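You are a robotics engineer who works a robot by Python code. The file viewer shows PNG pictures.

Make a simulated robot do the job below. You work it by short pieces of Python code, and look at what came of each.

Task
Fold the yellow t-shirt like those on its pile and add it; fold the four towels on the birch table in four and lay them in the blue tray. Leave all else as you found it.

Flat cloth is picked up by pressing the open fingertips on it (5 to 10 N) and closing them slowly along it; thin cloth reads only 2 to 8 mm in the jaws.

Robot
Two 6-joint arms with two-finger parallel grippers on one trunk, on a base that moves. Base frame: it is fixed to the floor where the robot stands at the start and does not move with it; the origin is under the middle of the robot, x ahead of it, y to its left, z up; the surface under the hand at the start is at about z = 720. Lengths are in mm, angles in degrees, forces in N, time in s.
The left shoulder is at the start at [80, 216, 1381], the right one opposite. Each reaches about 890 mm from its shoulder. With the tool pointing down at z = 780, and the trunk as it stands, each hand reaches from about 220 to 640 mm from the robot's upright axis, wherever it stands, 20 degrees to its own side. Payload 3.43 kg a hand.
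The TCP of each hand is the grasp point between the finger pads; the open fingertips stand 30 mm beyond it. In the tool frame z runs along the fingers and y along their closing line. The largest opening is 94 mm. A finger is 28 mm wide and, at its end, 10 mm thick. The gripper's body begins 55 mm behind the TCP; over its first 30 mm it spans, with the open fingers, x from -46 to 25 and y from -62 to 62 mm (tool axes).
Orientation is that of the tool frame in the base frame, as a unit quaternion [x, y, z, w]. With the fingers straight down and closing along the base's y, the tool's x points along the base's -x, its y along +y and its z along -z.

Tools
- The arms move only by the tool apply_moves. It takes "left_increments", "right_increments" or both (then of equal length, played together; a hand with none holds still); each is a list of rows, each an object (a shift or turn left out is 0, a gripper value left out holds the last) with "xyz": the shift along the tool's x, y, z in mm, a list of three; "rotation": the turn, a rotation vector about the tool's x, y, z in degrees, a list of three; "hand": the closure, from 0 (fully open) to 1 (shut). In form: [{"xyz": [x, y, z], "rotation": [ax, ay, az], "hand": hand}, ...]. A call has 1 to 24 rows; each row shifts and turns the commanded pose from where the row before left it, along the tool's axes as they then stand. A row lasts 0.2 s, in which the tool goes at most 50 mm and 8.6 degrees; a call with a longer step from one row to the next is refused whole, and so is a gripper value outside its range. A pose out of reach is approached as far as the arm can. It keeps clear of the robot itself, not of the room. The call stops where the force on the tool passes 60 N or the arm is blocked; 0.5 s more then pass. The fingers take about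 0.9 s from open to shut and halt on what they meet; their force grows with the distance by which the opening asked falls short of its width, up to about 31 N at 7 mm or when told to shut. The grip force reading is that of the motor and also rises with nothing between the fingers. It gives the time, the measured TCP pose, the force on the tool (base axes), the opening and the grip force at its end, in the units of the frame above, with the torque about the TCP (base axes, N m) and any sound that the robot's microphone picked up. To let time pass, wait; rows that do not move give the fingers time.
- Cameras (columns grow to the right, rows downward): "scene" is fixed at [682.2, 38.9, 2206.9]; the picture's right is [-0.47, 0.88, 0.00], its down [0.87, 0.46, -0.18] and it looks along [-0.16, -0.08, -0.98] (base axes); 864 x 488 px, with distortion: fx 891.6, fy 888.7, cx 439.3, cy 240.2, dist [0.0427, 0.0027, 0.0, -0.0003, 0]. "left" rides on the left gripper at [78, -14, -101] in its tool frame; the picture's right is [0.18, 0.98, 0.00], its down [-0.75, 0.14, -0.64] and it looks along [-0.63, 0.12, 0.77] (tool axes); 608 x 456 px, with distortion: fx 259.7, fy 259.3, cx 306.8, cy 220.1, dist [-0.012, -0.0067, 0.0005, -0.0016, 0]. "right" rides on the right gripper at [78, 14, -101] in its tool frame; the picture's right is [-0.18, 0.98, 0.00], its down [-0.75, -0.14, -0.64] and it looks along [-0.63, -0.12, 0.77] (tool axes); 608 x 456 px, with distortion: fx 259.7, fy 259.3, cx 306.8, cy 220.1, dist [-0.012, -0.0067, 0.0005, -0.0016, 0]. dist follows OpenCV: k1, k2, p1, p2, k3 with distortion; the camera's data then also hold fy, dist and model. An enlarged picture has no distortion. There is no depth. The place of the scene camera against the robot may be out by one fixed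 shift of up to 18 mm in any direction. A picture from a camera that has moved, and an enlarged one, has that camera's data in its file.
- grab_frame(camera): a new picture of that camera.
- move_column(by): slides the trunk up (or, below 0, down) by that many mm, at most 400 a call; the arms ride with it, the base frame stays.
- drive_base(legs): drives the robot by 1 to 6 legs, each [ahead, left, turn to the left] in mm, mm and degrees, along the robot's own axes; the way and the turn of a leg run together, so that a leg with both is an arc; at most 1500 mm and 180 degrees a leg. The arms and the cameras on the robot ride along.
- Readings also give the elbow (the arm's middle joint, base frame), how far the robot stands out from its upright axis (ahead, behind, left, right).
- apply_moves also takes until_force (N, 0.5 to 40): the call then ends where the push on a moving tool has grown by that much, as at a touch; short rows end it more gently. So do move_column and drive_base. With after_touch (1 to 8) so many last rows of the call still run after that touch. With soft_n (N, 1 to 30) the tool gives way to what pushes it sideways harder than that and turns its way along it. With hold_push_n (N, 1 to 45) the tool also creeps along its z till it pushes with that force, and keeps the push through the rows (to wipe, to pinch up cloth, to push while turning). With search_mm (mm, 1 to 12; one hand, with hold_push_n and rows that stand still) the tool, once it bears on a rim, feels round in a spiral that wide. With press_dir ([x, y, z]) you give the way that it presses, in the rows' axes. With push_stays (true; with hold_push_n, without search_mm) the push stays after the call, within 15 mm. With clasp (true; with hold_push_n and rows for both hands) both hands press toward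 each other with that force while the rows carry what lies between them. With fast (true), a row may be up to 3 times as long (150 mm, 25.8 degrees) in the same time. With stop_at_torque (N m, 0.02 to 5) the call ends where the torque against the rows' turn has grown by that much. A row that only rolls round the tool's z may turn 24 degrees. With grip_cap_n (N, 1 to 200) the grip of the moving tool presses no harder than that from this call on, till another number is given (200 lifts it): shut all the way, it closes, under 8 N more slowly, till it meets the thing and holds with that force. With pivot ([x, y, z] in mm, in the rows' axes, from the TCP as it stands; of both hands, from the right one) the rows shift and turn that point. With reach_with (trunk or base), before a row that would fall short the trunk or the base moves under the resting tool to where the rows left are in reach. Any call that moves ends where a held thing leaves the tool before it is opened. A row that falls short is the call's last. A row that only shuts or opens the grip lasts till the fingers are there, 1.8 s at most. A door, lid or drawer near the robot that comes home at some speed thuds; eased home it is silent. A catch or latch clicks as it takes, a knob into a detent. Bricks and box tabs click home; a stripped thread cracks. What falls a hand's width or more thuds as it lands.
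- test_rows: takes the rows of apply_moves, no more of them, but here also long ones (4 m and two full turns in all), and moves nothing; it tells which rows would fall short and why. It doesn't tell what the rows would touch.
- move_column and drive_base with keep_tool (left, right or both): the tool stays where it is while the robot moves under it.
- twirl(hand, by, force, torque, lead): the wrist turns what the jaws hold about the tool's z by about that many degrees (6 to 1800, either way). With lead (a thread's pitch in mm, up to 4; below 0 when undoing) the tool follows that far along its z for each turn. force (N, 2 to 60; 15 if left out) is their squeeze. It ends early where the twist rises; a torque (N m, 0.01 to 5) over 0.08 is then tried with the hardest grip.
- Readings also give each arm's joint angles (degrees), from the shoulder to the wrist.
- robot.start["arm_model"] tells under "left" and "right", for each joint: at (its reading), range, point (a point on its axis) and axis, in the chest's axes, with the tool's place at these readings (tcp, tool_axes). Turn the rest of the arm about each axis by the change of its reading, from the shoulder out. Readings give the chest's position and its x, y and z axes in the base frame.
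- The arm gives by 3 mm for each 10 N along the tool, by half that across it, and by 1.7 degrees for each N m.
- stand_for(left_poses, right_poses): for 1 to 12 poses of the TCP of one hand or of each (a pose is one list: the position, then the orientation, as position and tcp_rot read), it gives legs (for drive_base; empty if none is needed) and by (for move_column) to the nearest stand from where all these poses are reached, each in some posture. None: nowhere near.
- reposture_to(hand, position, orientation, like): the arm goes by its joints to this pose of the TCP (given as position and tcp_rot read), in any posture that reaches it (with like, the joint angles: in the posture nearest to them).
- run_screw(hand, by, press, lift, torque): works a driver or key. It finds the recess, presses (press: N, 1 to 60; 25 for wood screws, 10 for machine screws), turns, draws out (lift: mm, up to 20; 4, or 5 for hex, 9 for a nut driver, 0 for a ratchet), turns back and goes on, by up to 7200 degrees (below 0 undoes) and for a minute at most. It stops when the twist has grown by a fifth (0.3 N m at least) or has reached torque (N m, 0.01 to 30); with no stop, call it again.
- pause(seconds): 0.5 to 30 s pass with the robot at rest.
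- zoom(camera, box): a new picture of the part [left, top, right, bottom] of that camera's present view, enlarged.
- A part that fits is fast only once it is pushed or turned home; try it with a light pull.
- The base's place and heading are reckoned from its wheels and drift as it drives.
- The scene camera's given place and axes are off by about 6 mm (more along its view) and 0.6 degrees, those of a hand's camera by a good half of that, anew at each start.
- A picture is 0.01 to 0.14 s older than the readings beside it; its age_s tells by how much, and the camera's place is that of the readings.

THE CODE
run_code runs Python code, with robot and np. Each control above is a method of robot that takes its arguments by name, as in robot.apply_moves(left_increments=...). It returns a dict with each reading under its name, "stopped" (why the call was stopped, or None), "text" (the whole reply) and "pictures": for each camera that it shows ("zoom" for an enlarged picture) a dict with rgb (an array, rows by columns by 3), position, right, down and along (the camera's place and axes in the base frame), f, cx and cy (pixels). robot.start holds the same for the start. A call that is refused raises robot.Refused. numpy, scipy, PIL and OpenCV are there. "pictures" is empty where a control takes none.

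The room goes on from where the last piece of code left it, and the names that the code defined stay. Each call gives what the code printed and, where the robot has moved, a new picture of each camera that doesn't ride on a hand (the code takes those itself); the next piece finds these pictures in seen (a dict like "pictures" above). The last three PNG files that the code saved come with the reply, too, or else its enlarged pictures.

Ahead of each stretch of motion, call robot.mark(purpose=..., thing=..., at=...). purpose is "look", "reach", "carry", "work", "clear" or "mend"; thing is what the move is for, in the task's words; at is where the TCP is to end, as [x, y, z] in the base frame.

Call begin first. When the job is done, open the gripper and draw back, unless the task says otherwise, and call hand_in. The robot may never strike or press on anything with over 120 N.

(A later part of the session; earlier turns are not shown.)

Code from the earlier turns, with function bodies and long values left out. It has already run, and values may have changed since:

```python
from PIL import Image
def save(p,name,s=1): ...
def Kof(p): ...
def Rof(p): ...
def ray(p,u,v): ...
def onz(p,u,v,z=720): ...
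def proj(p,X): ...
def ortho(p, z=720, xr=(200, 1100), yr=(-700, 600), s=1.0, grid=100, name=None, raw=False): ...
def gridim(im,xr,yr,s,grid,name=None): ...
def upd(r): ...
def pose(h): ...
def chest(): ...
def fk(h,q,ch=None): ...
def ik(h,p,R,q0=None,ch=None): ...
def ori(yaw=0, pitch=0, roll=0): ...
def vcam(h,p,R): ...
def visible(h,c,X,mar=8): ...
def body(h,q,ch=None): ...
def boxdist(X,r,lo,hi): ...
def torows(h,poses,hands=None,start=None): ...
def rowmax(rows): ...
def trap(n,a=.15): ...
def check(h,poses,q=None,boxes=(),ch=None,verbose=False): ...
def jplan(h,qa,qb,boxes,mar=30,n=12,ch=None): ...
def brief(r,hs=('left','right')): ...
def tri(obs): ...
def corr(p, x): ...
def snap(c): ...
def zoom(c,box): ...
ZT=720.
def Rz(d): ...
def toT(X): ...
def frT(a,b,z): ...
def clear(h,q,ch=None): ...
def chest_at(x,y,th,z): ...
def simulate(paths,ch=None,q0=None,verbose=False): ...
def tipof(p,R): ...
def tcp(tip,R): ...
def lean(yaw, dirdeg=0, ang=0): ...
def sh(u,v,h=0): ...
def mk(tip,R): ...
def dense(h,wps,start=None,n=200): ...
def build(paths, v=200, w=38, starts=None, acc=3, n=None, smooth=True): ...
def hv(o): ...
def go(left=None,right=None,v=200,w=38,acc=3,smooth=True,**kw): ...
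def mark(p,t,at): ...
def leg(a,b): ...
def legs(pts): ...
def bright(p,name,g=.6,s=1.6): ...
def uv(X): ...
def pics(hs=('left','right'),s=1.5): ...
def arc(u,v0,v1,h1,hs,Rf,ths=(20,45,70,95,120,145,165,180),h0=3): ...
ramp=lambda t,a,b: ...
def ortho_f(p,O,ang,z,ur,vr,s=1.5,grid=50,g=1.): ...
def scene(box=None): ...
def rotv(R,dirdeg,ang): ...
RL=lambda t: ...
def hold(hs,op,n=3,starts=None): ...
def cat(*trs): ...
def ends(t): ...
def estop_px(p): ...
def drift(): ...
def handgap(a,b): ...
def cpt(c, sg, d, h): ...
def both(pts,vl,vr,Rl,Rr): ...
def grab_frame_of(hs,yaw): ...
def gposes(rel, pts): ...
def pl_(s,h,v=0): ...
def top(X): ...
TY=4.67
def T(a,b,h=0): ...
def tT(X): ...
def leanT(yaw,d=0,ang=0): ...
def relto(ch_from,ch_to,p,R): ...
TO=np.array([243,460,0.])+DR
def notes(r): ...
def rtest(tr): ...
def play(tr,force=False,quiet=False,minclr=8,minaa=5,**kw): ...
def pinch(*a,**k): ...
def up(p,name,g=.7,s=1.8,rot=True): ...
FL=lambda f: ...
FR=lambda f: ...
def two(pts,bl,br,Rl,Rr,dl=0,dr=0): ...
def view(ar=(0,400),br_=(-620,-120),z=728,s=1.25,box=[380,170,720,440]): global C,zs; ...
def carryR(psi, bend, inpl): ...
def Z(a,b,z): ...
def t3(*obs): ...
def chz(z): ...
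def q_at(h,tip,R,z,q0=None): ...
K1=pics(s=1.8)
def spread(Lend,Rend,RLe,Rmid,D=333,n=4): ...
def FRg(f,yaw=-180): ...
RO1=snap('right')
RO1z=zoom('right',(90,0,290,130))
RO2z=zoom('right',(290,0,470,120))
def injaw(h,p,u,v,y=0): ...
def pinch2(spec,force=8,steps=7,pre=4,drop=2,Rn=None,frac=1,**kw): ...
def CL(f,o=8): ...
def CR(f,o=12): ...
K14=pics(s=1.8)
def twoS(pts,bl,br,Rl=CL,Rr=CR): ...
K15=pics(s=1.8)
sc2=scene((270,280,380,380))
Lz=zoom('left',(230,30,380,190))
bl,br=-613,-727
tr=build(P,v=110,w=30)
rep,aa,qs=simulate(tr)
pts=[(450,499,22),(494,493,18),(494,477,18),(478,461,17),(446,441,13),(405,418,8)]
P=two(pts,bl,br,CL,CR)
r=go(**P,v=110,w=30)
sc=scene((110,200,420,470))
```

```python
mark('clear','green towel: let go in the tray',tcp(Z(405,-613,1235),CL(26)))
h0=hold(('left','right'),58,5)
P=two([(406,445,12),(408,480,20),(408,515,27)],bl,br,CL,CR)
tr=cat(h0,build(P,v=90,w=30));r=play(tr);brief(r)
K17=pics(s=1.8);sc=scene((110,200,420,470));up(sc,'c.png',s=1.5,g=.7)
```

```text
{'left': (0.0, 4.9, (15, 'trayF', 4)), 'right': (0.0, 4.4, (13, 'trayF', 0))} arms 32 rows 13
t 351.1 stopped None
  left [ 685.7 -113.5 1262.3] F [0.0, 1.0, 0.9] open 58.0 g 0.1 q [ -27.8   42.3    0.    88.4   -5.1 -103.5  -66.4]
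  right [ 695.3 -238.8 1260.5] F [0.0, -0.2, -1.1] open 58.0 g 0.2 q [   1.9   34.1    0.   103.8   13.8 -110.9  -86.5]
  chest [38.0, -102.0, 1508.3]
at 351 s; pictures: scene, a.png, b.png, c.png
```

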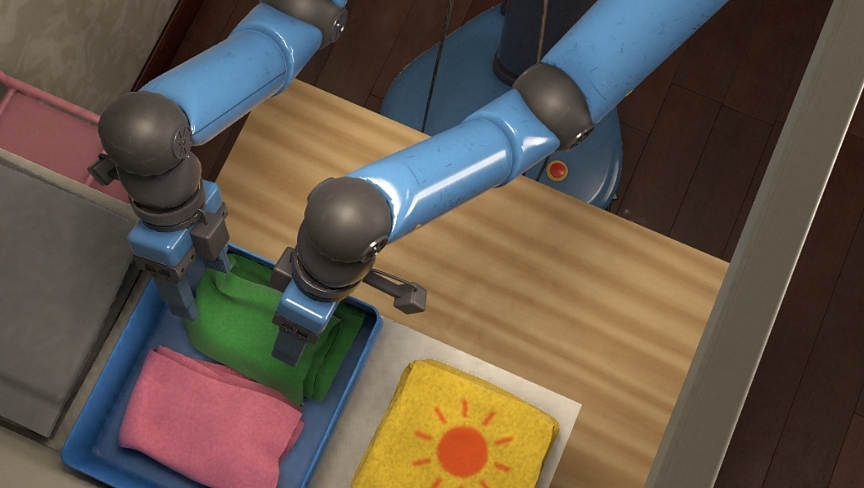

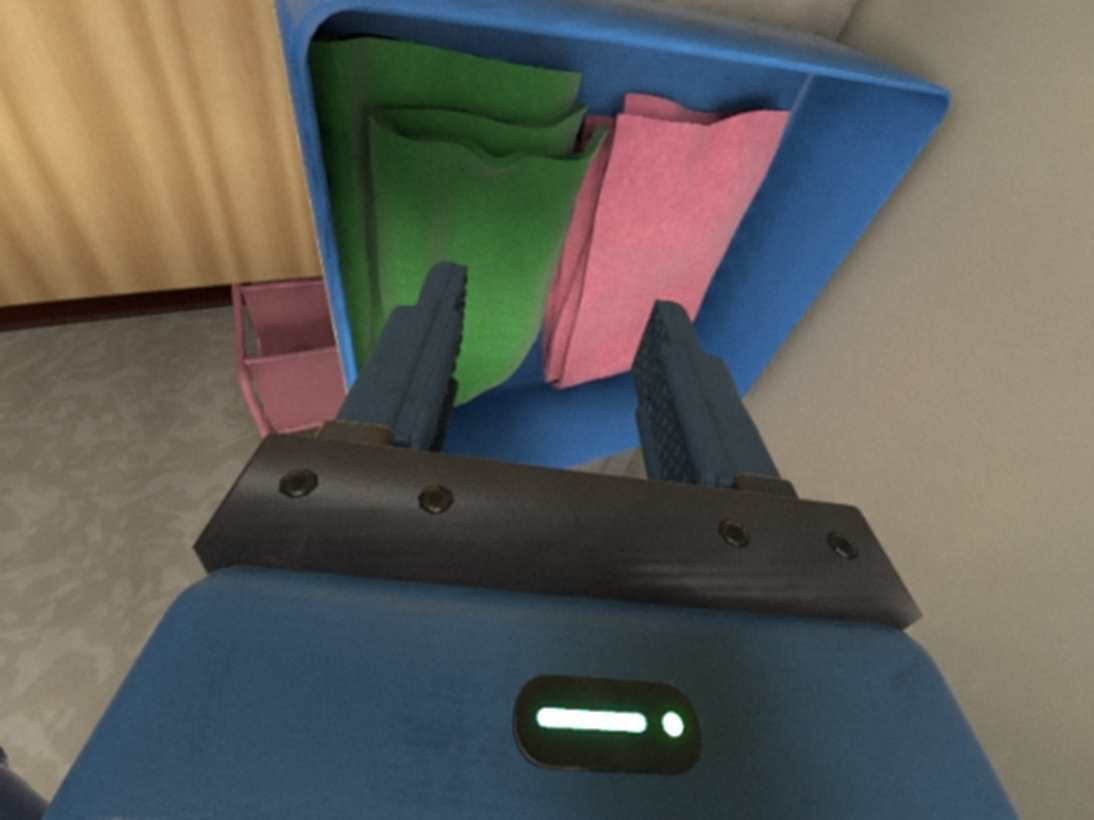

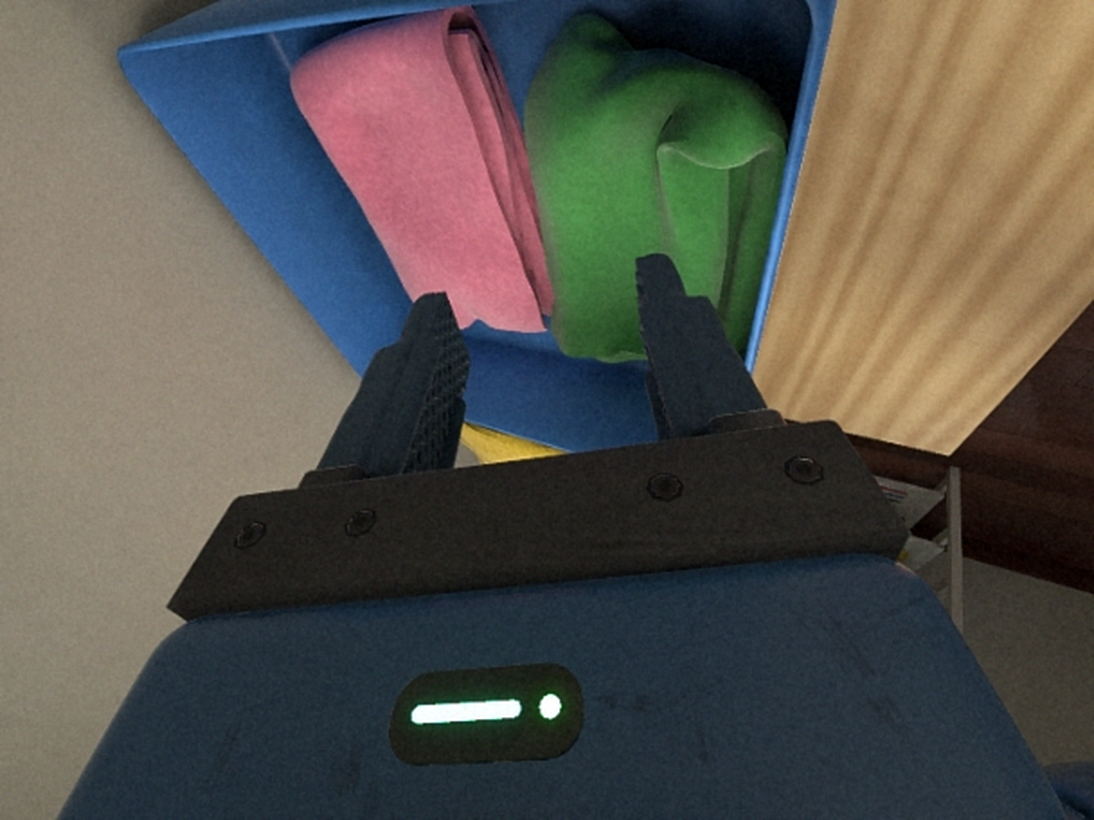

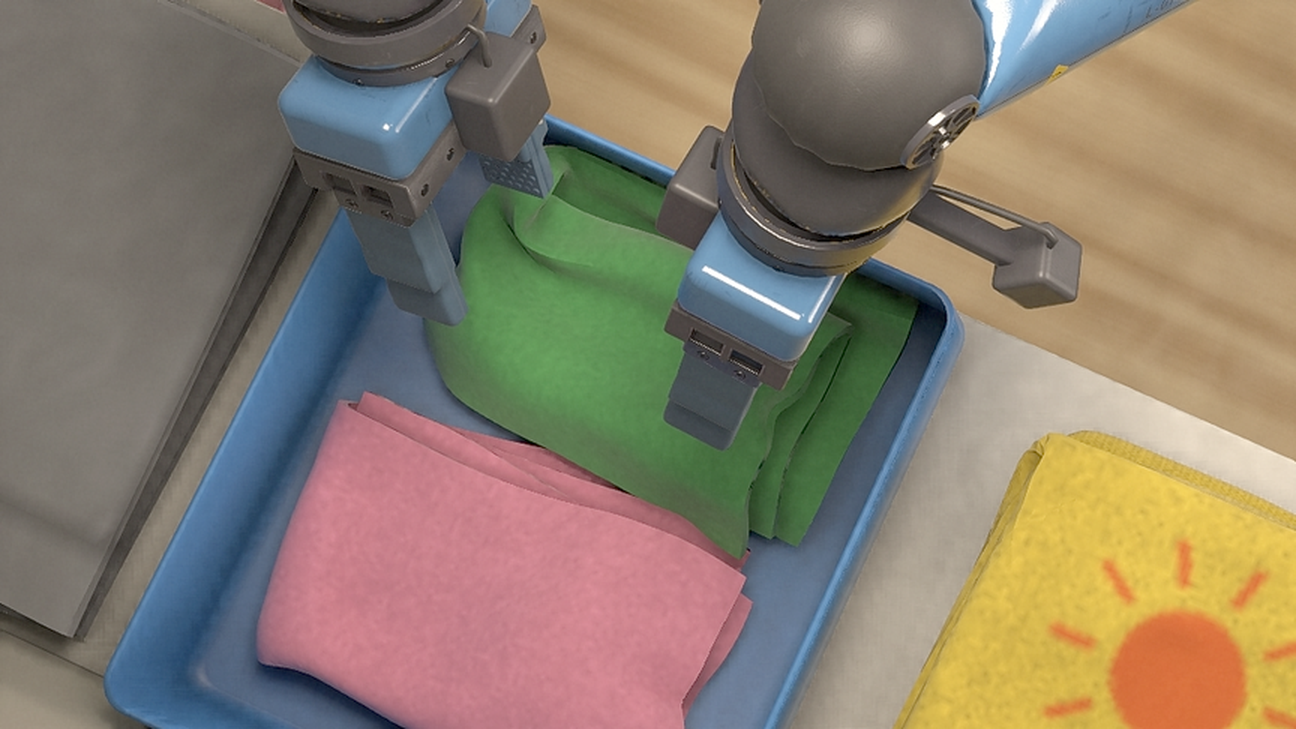

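```python
Rz1=zoom('right',(270,0,460,215));up(Rz1,'b.png',g=.5)
Lz1=zoom('left',(160,10,370,235));up(Lz1,'a.png',g=.5)
sc2=scene((160,235,390,420));im=ortho_f(sc2,TO,TY,1120,(330,510),(-810,-530),s=4,grid=25,g=.6);Image.fromarray(im).save('c.png')
```

```text
at 351 s; pictures: b.png, a.png, c.png
```

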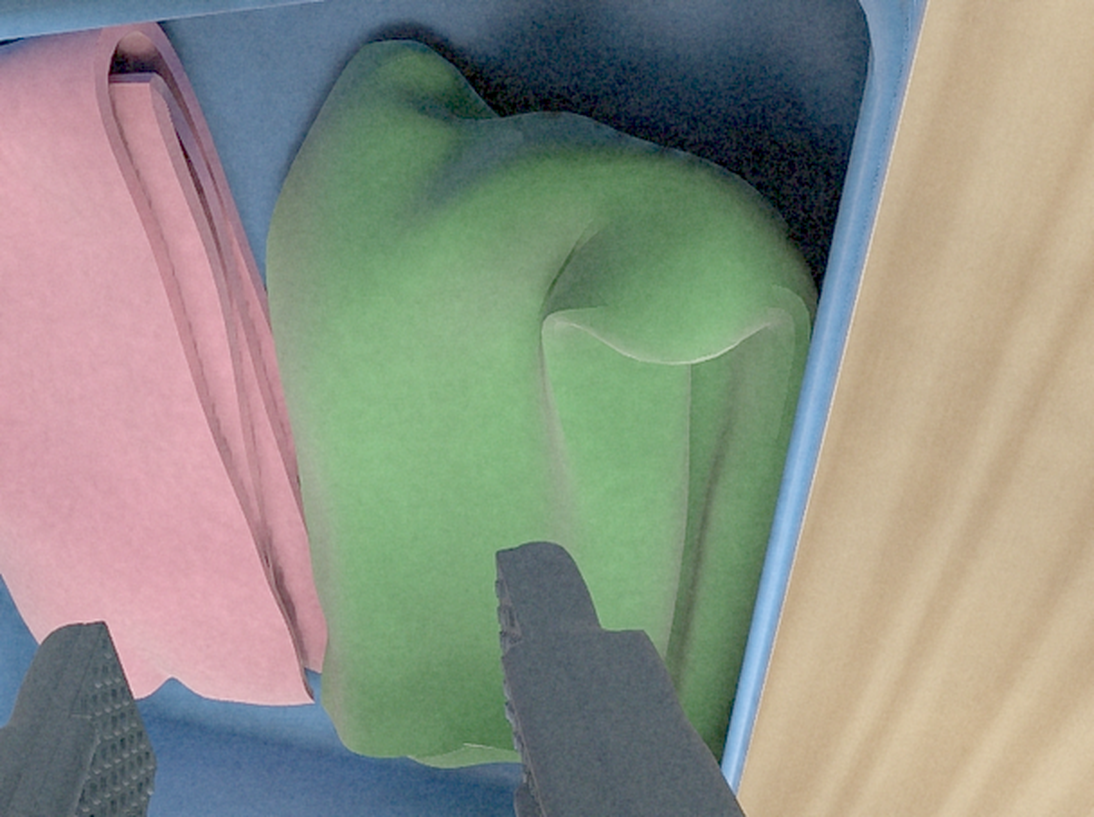

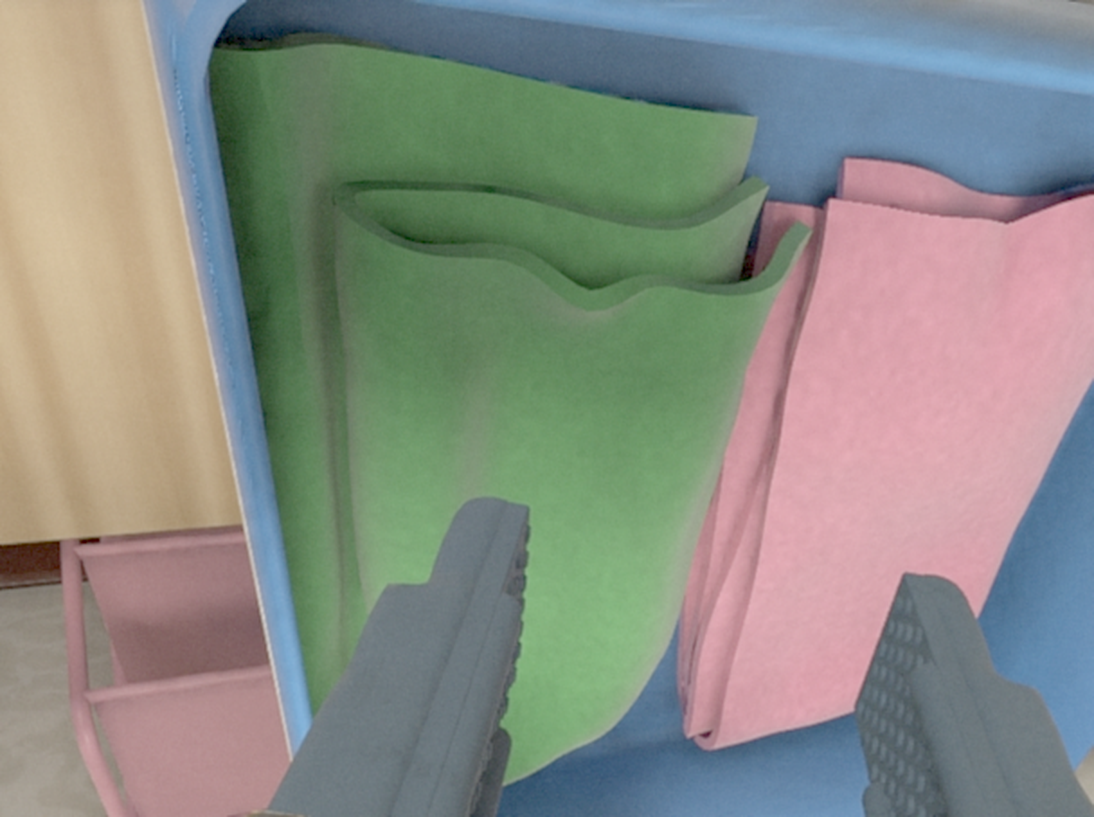

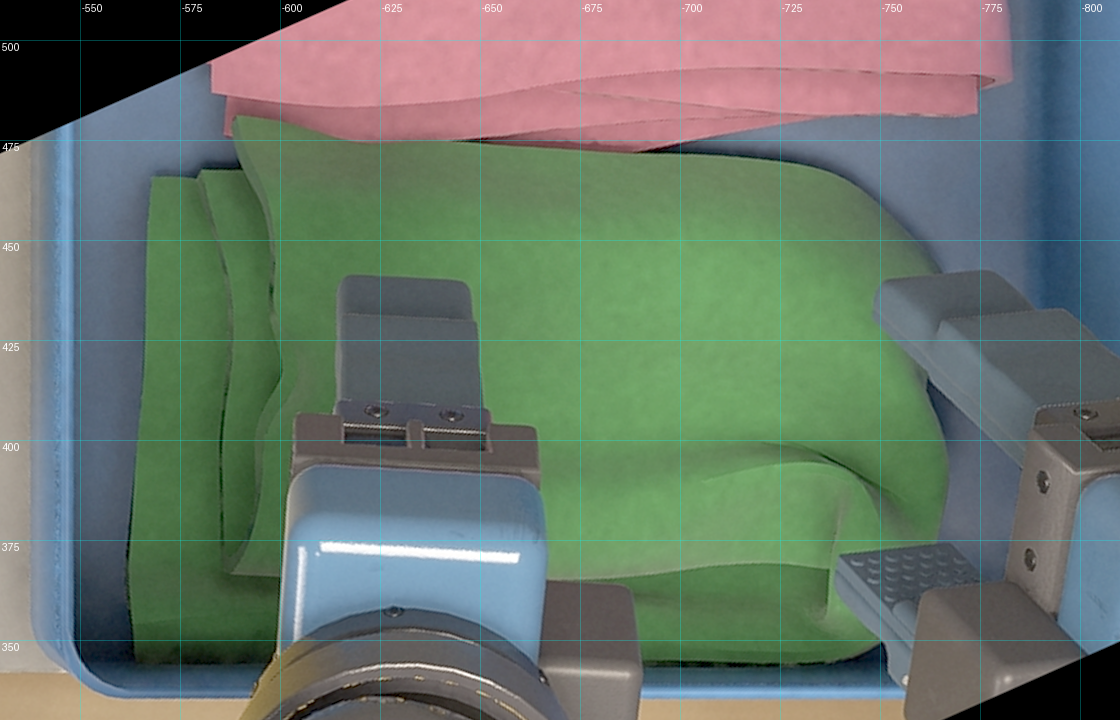

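```python
sc3=scene((175,240,275,370));up(sc3,'c.png',s=1.5,g=.55)
def rays(p,u,v,s,zs): return [(tT(onz(p,u/s,v/s,z))+[0,0,720]).round(0) for z in zs]
for u,v in[(550,320),(670,362),(785,320),(390,45),(270,260),(690,500),(545,450),(600,130)]: print((u,v),rays(Rz1,u,v,1.8,(1115,1135,1155)))
```

```text
(550, 320) [array([ 407., -722., 1115.]), array([ 401., -731., 1135.]), array([ 395., -741., 1155.])]
(670, 362) [array([ 380., -713., 1115.]), array([ 376., -724., 1135.]), array([ 373., -734., 1155.])]
(785, 320) [array([ 358., -722., 1115.]), array([ 357., -732., 1135.]), array([ 355., -742., 1155.])]
(390, 45) [array([ 438., -773., 1115.]), array([ 429., -778., 1135.]), array([ 420., -783., 1155.])]
(270, 260) [array([ 475., -734., 1115.]), array([ 463., -743., 1135.]), array([ 450., -752., 1155.])]
(690, 500) [array([ 372., -679., 1115.]), array([ 369., -693., 1135.]), array([ 367., -707., 1155.])]
(545, 450) [array([ 408., -690., 1115.]), array([ 402., -703., 1135.]), array([ 396., -715., 1155.])]
(600, 130) [array([ 397., -757., 1115.]), array([ 392., -764., 1135.]), array([ 387., -770., 1155.])]
at 351 s; pictures: c.png
```

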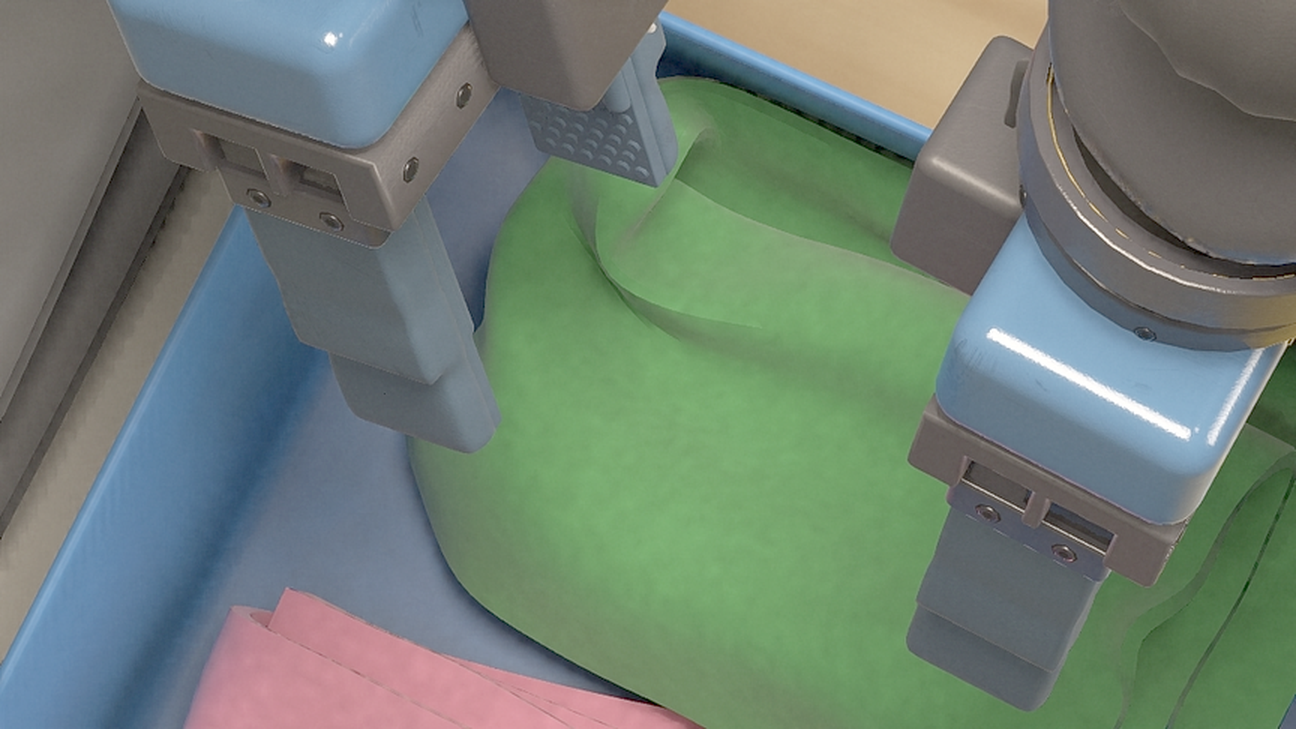

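```python
for a,b in[((550,320),(612,262)),((785,320),(705,135)),((670,362),(665,195)),((690,370),(675,180)),((390,45),(420,400))]:
    X,e=t3((Rz1,*a,1.8),(sc3,*b,1.5));print(X+[0,0,720],e)
for a,b in[((338,200),None)]: pass
print(rays(Lz1,338,200,1.8,(1120,1135,1150)),rays(Lz1,595,300,1.8,(1120,1135,1150)),rays(Lz1,800,228,1.8,(1115,1125,1135)))
```

```text
[ 393.9 -735.7 1146.1] [3.7, 3.7]
[ 357.1 -731.5 1133.5] [0.2, 0.2]
[ 373.7 -730.1 1147.3] [0.6, 0.6]
[ 369.9 -729.3 1148.3] [0.6, 0.6]
[ 436.7 -770.6 1111.6] [3.3, 3.3]
[array([ 378., -592., 1120.]), array([ 375., -587., 1135.]), array([ 373., -581., 1150.])] [array([ 435., -611., 1120.]), array([ 429., -605., 1135.]), array([ 422., -598., 1150.])] [array([ 492., -596., 1115.]), array([ 485., -592., 1125.]), array([ 478., -589., 1135.])]
at 351 s; pictures: none, as the robot has not moved
```

```python
up(RO1z,'a.png',g=.5);up(RO2z,'b.png',g=.5)
ims=[ortho_f(p,TO,TY,ZT+4,(420,640),(-900,-480),s=2.6,grid=25,g=.5) for p in(RO1,K1['left'])]
Image.fromarray(np.vstack(ims)).save('c.png')
```

```text
at 351 s; pictures: a.png, b.png, c.png
```

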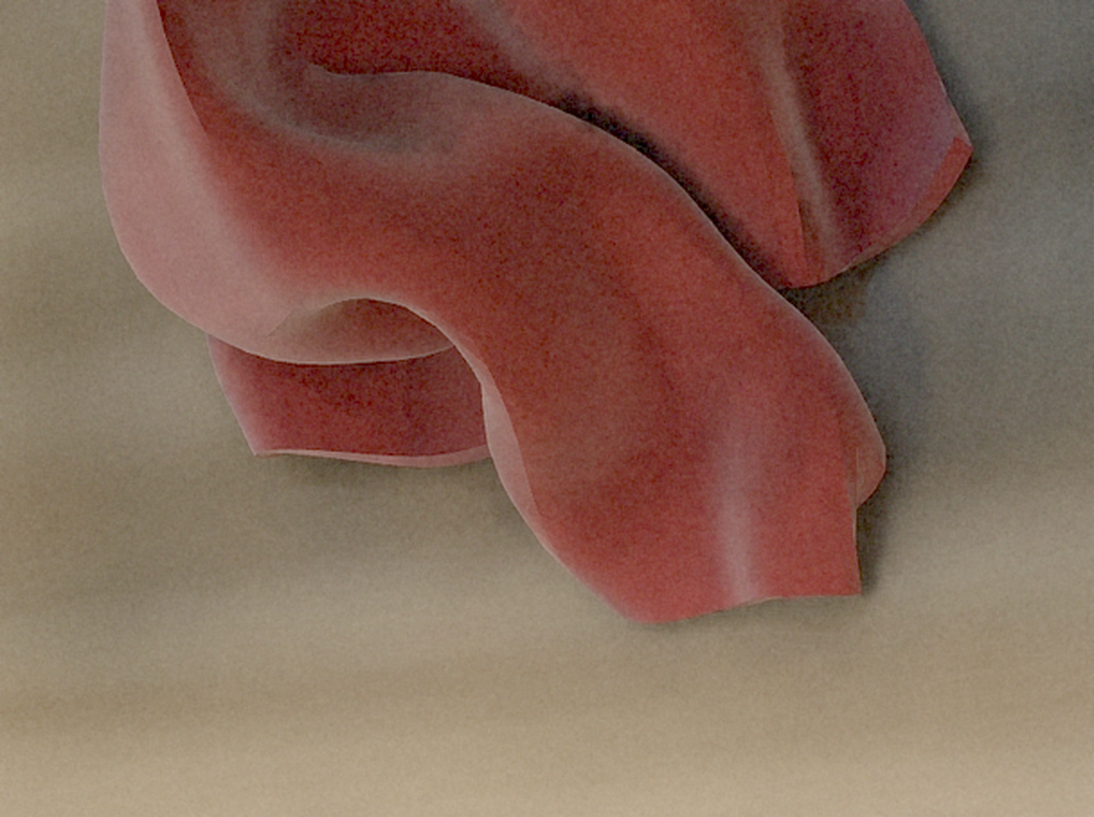

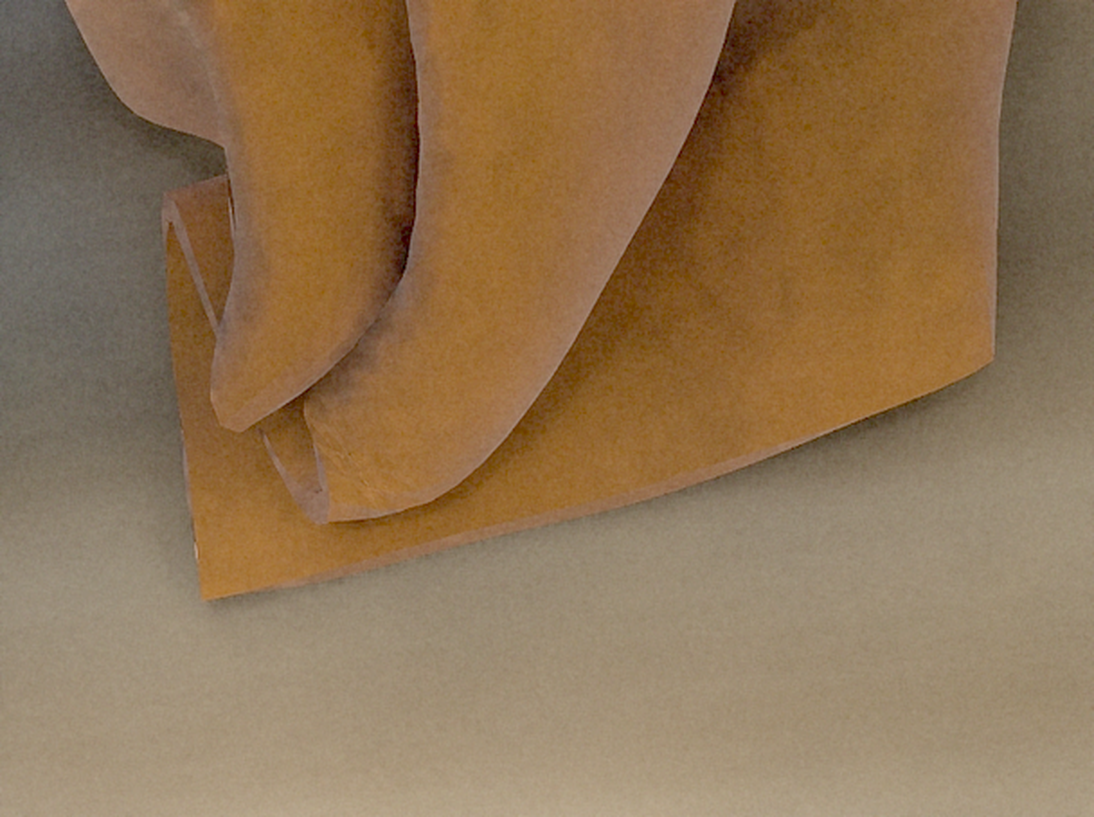

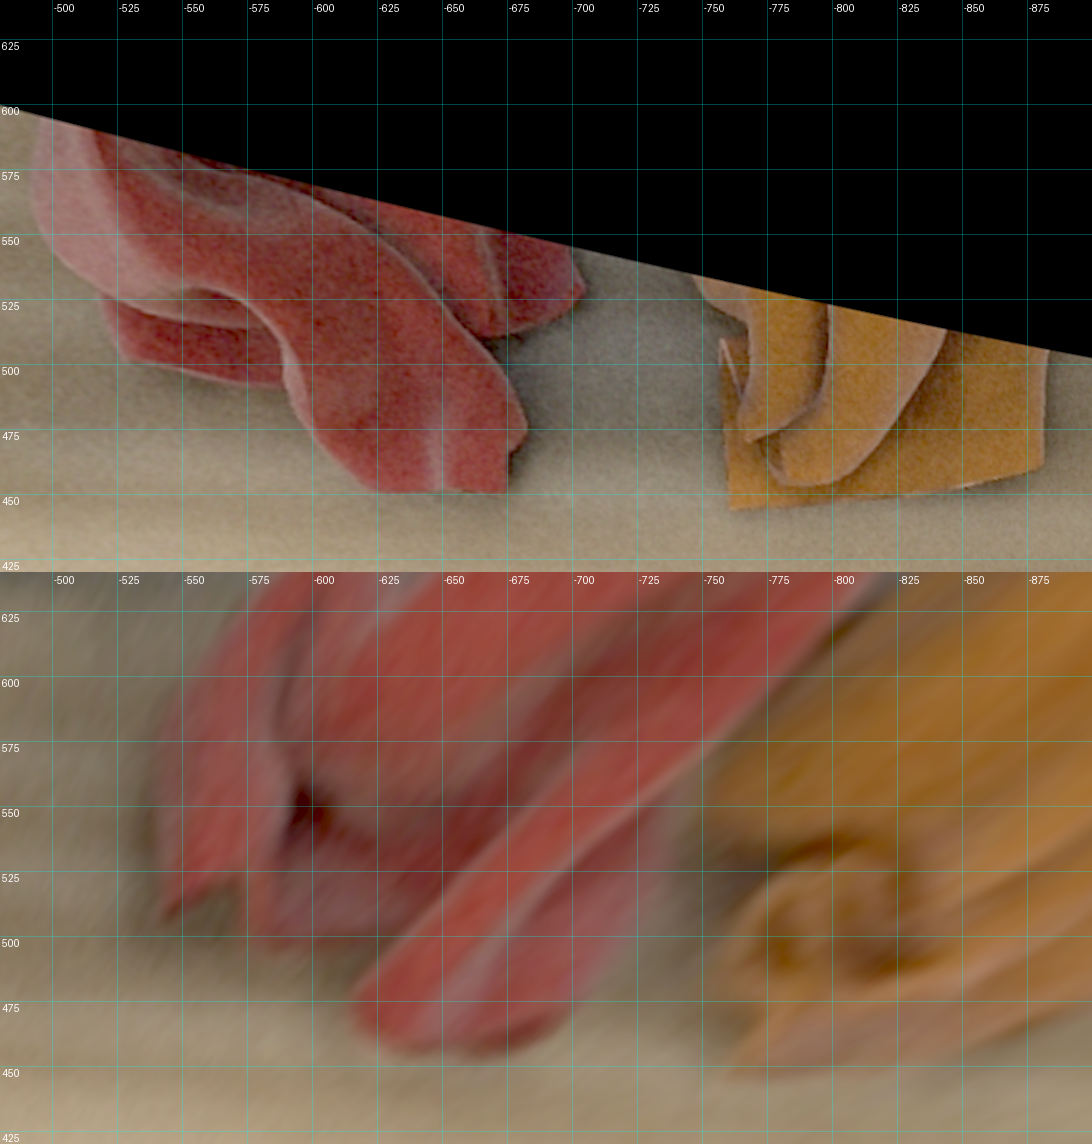

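```python
Rr=leanT(-45,45,8)
for z in(1320,1300,1280,1260,1240,1220):
    print(z,q_at('right',T(462,-663,0),Rr,z,[-10,40,0,40,0,-80,50]),q_at('right',T(455,-668,40),leanT(-45,35,12),z,[-10,40,0,40,0,-80,50])[1:],'orange',q_at('right',T(456,-773,0),leanT(-135,-45,8),z,[0,40,0,40,0,-80,130]))
```

```text
1320 (array([ -7.,  52.,   0.,  12.,   6., -54.,  49.]), np.float64(24.6), 'shelf', 38) (np.float64(0.0), 'shelf', 30) orange (array([ -1.,  52.,   0.,  12.,  -7., -56., 139.]), np.float64(17.6), 'shelf', 39)
1300 (array([ -7.,  54.,   0.,  12.,   6., -57.,  49.]), np.float64(16.5), 'shelf', 39) (np.float64(0.0), 'shelf', 38) orange (array([ -1.,  54.,   0.,  12.,  -7., -59., 139.]), np.float64(9.5), 'shelf', 40)
1280 (array([ -7.,  56.,   0.,  12.,   6., -60.,  50.]), np.float64(8.9), 'shelf', 41) (np.float64(0.0), 'shelf', 45) orange (array([ -1.,  56.,   0.,  12.,  -6., -62., 139.]), np.float64(2.0), 'shelf', 42)
1260 (array([ -7.,  57.,   0.,  12.,   5., -63.,  50.]), np.float64(1.9), 'shelf', 44) (np.float64(0.0), 'shelf', 45) orange (array([ -1.,  50.,   0.,  29.,  -6., -73., 137.]), np.float64(0.0), 'shelf', 64)
1240 (array([ -7.,  52.,   0.,  28.,   5., -74.,  51.]), np.float64(0.0), 'shelf', 66) (np.float64(0.0), 'shelf', 45) orange (array([ -1.,  47.,   0.,  37.,  -6., -79., 137.]), np.float64(0.0), 'table', 68)
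1220 (array([ -7.,  50.,   0.,  36.,   5., -79.,  51.]), np.float64(0.0), 'table', 68) (np.float64(0.0), 'shelf', 45) orange (array([ -1.,  46.,   0.,  43.,  -6., -83., 136.]), np.float64(0.0), 'table', 68)
at 351 s; pictures: none, as the robot has not moved
```

```python
Rr=leanT(-45,45,8)
mark('reach','red towel corner',tcp(T(462,-663,3),Rr))
P={'right':[mk(T(300,-730,520),leanT(55,15,42))+(40,),mk(T(245,-715,430),leanT(5,10,36))+(40,),mk(T(255,-695,350),leanT(-40,15,22))+(40,)],
   'left':[mk(T(295,-560,520),CL(42,14))+(44,),mk(T(215,-420,440),leanT(-78,-35,42))+(44,),mk(T(165,-310,370),leanT(-65,-60,48))+(44,)]}
tr=build(P,v=200,w=40);rep,aa,qs=simulate(tr);print(rep,aa,qs,rtest(tr))
```

```text
{'right': {'err': np.float64(0.0), 'dq': np.float64(7.9), 'clr': (28, 'trayF', 2)}, 'left': {'err': np.float64(0.0), 'dq': np.float64(8.2), 'clr': (29, 'trayF', 2)}} 36 {'left': array([  34.6,   -6.3,    0. ,  121.8,   52. , -109.8,  -78.2]), 'right': array([  -7.1,    2.9,    0. ,  119.6,    3. , -100.7,   48.1])} every row is in reach
at 351 s; pictures: scene
```

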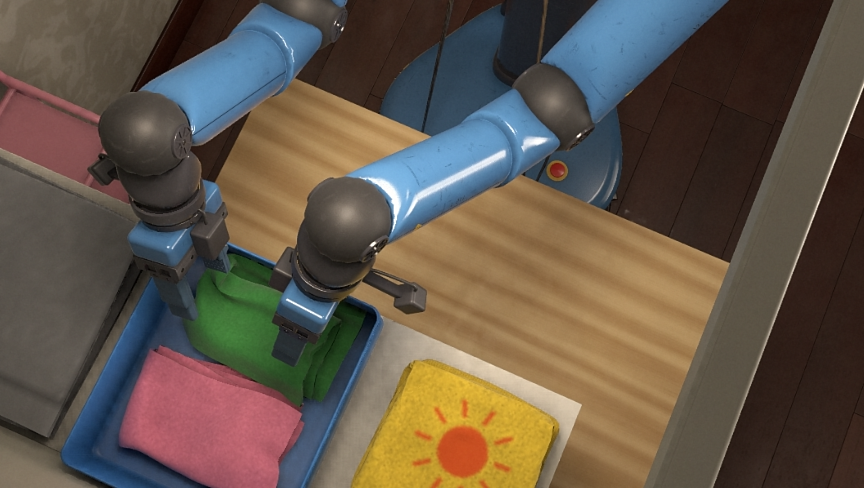

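```python
r=play(tr)
r=upd(robot.move_column(by=-273));brief(r)
tr=build({'right':[mk(T(350,-682,55),leanT(-44,25,17)),mk(T(438,-672,48),leanT(-45,38,12))]},v=200)
r=play(tr);brief(r,('right',))
M1=snap('right');up(M1,'a.png',g=.5)
c=proj(M1,T(465,-660,8))[0];M1z=zoom('right',(c[0]-90,c[1]-68,c[0]+90,c[1]+68));up(M1z,'b.png',g=.5)
sp=scene((60,215,390,488));im=ortho_f(sp,TO,TY,1118,(330,645),(-810,-530),s=3.2,grid=25,g=.7);Image.fromarray(im).save('c.png')
```

```text
{'right': (0.0, 7.9, (28, 'trayF', 2)), 'left': (0.0, 8.2, (29, 'trayF', 2))} arms 36 rows 20
t 359.3 stopped None
  left [419.4 183.  836.5] F [1.5, 2.4, 1.1] open 44.0 g 0.1 q [  34.7   -6.3    0.   121.7   52.1 -110.   -78.4]
  right [ 542.7 -215.3  826.7] F [-0.8, 0.0, 0.6] open 39.8 g 0.0 q [  -7.     3.2    0.   119.8    3.3 -101.5   48.2]
  chest [38.2, -101.8, 1234.9]
{'right': (0.0, 12.7, (37, 'shelf', 4))} arms 281 rows 7
t 361.1 stopped None
  right [ 728.3 -178.8  796.4] F [-0.3, -0.3, -0.1] open 39.8 g 0.0 q [ -5.9  38.2   0.   62.7   6.4 -90.8  51.4]
  chest [37.9, -102.0, 1235.4]
at 361 s; pictures: scene, a.png, b.png, c.png
```

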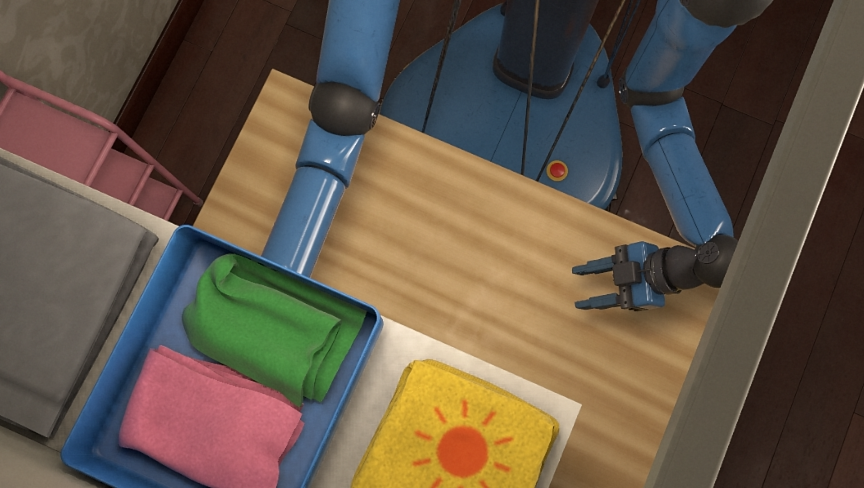

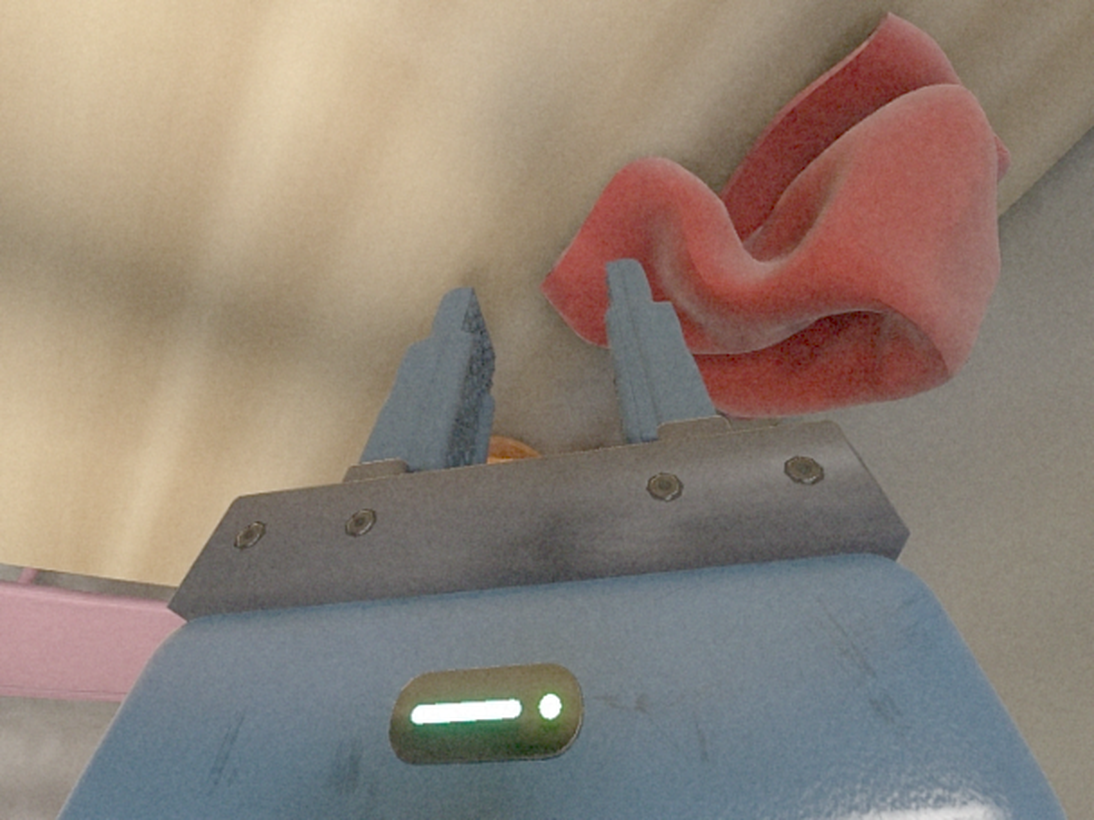

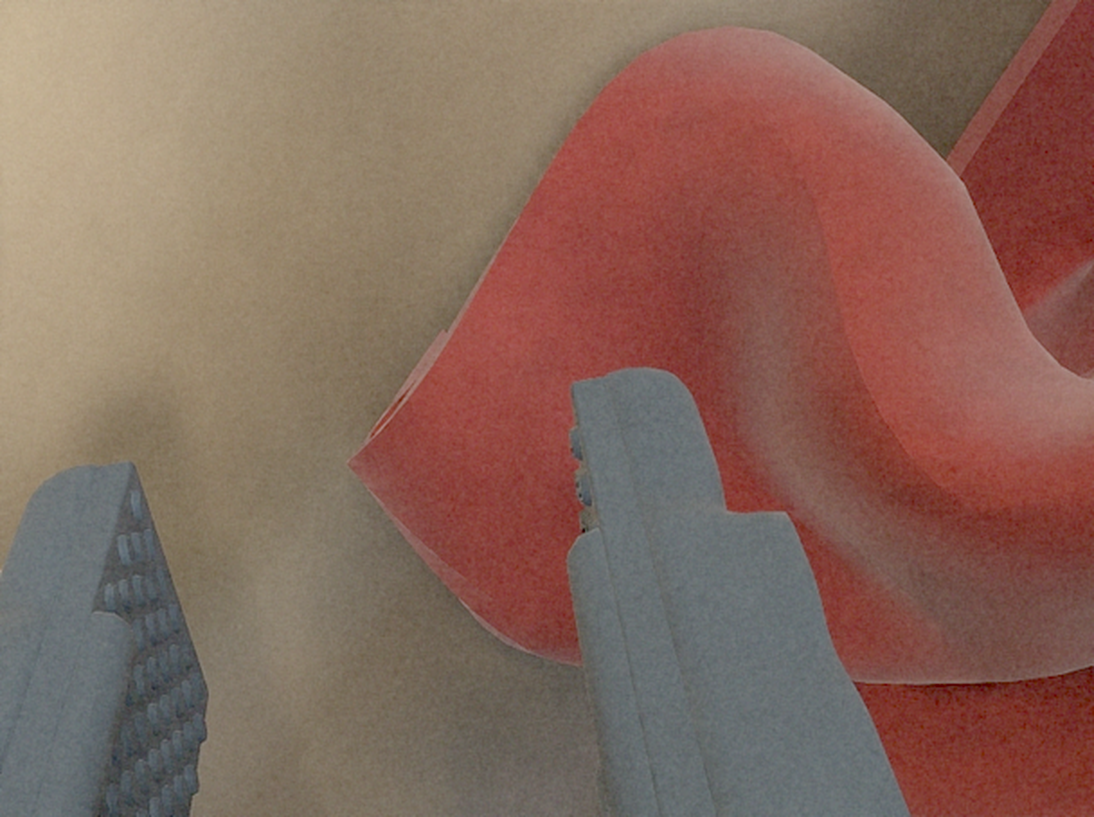

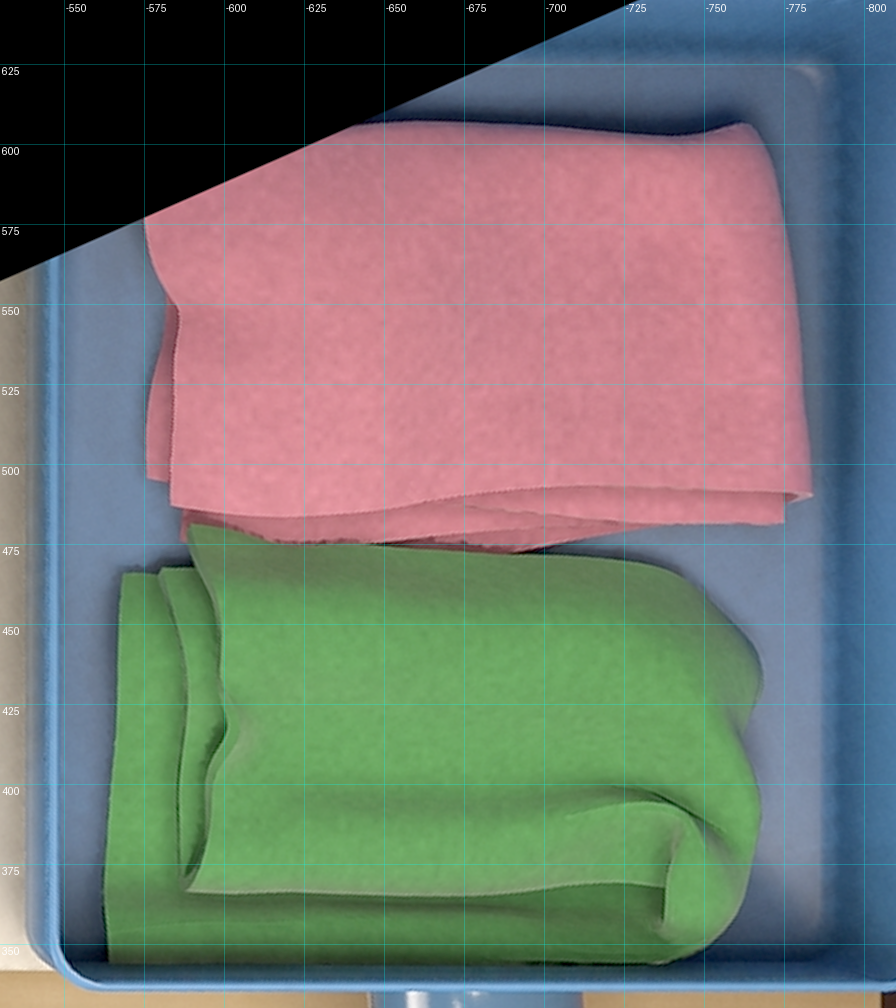

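```python
print('near fold',t3((M1z,349,462,1.8),(RO1z,860,595,1.8)),'tab',tT(onz(M1z,445/1.8,332/1.8,ZT+3)).round(0))
print('left',t3((M1,890,14,1.8),(RO1z,256,455,1.8)))
print('right',[tT(onz(RO1z,970/1.8,148/1.8,ZT+h)).round(0) for h in(3,20)],[tT(onz(RO1z,800/1.8,285/1.8,ZT+h)).round(0) for h in(3,20)])
print('K14',tT(onz(K14['right'],75/1.8,148/1.8,ZT+5)).round(0))
Ma=zoom('right',(440,0,560,90));up(Ma,'a.png',g=.5)
Mb=zoom('right',(360,170,540,260));up(Mb,'b.png',g=.5)
Ml=snap('left');c=proj(Ml,T(520,-600,20))[0];print(c)
Mlz=zoom('left',(max(0,c[0]-80),max(0,c[1]-60),c[0]+80,c[1]+60));up(Mlz,'c.png',g=.5)
```

```text
near fold (array([ 447. , -677.2,    7.3]), [0.6, 0.6]) tab [ 449. -659.    3.]
left (array([ 494.7, -537.4,   12.3]), [0.7, 0.7])
right [array([ 529., -704.,    3.]), array([ 517., -711.,   20.])] [array([ 511., -666.,    3.]), array([ 500., -675.,   20.])]
K14 [ 505. -534.    5.]
[368.5 187.5]
at 361 s; pictures: a.png, b.png, c.png
```

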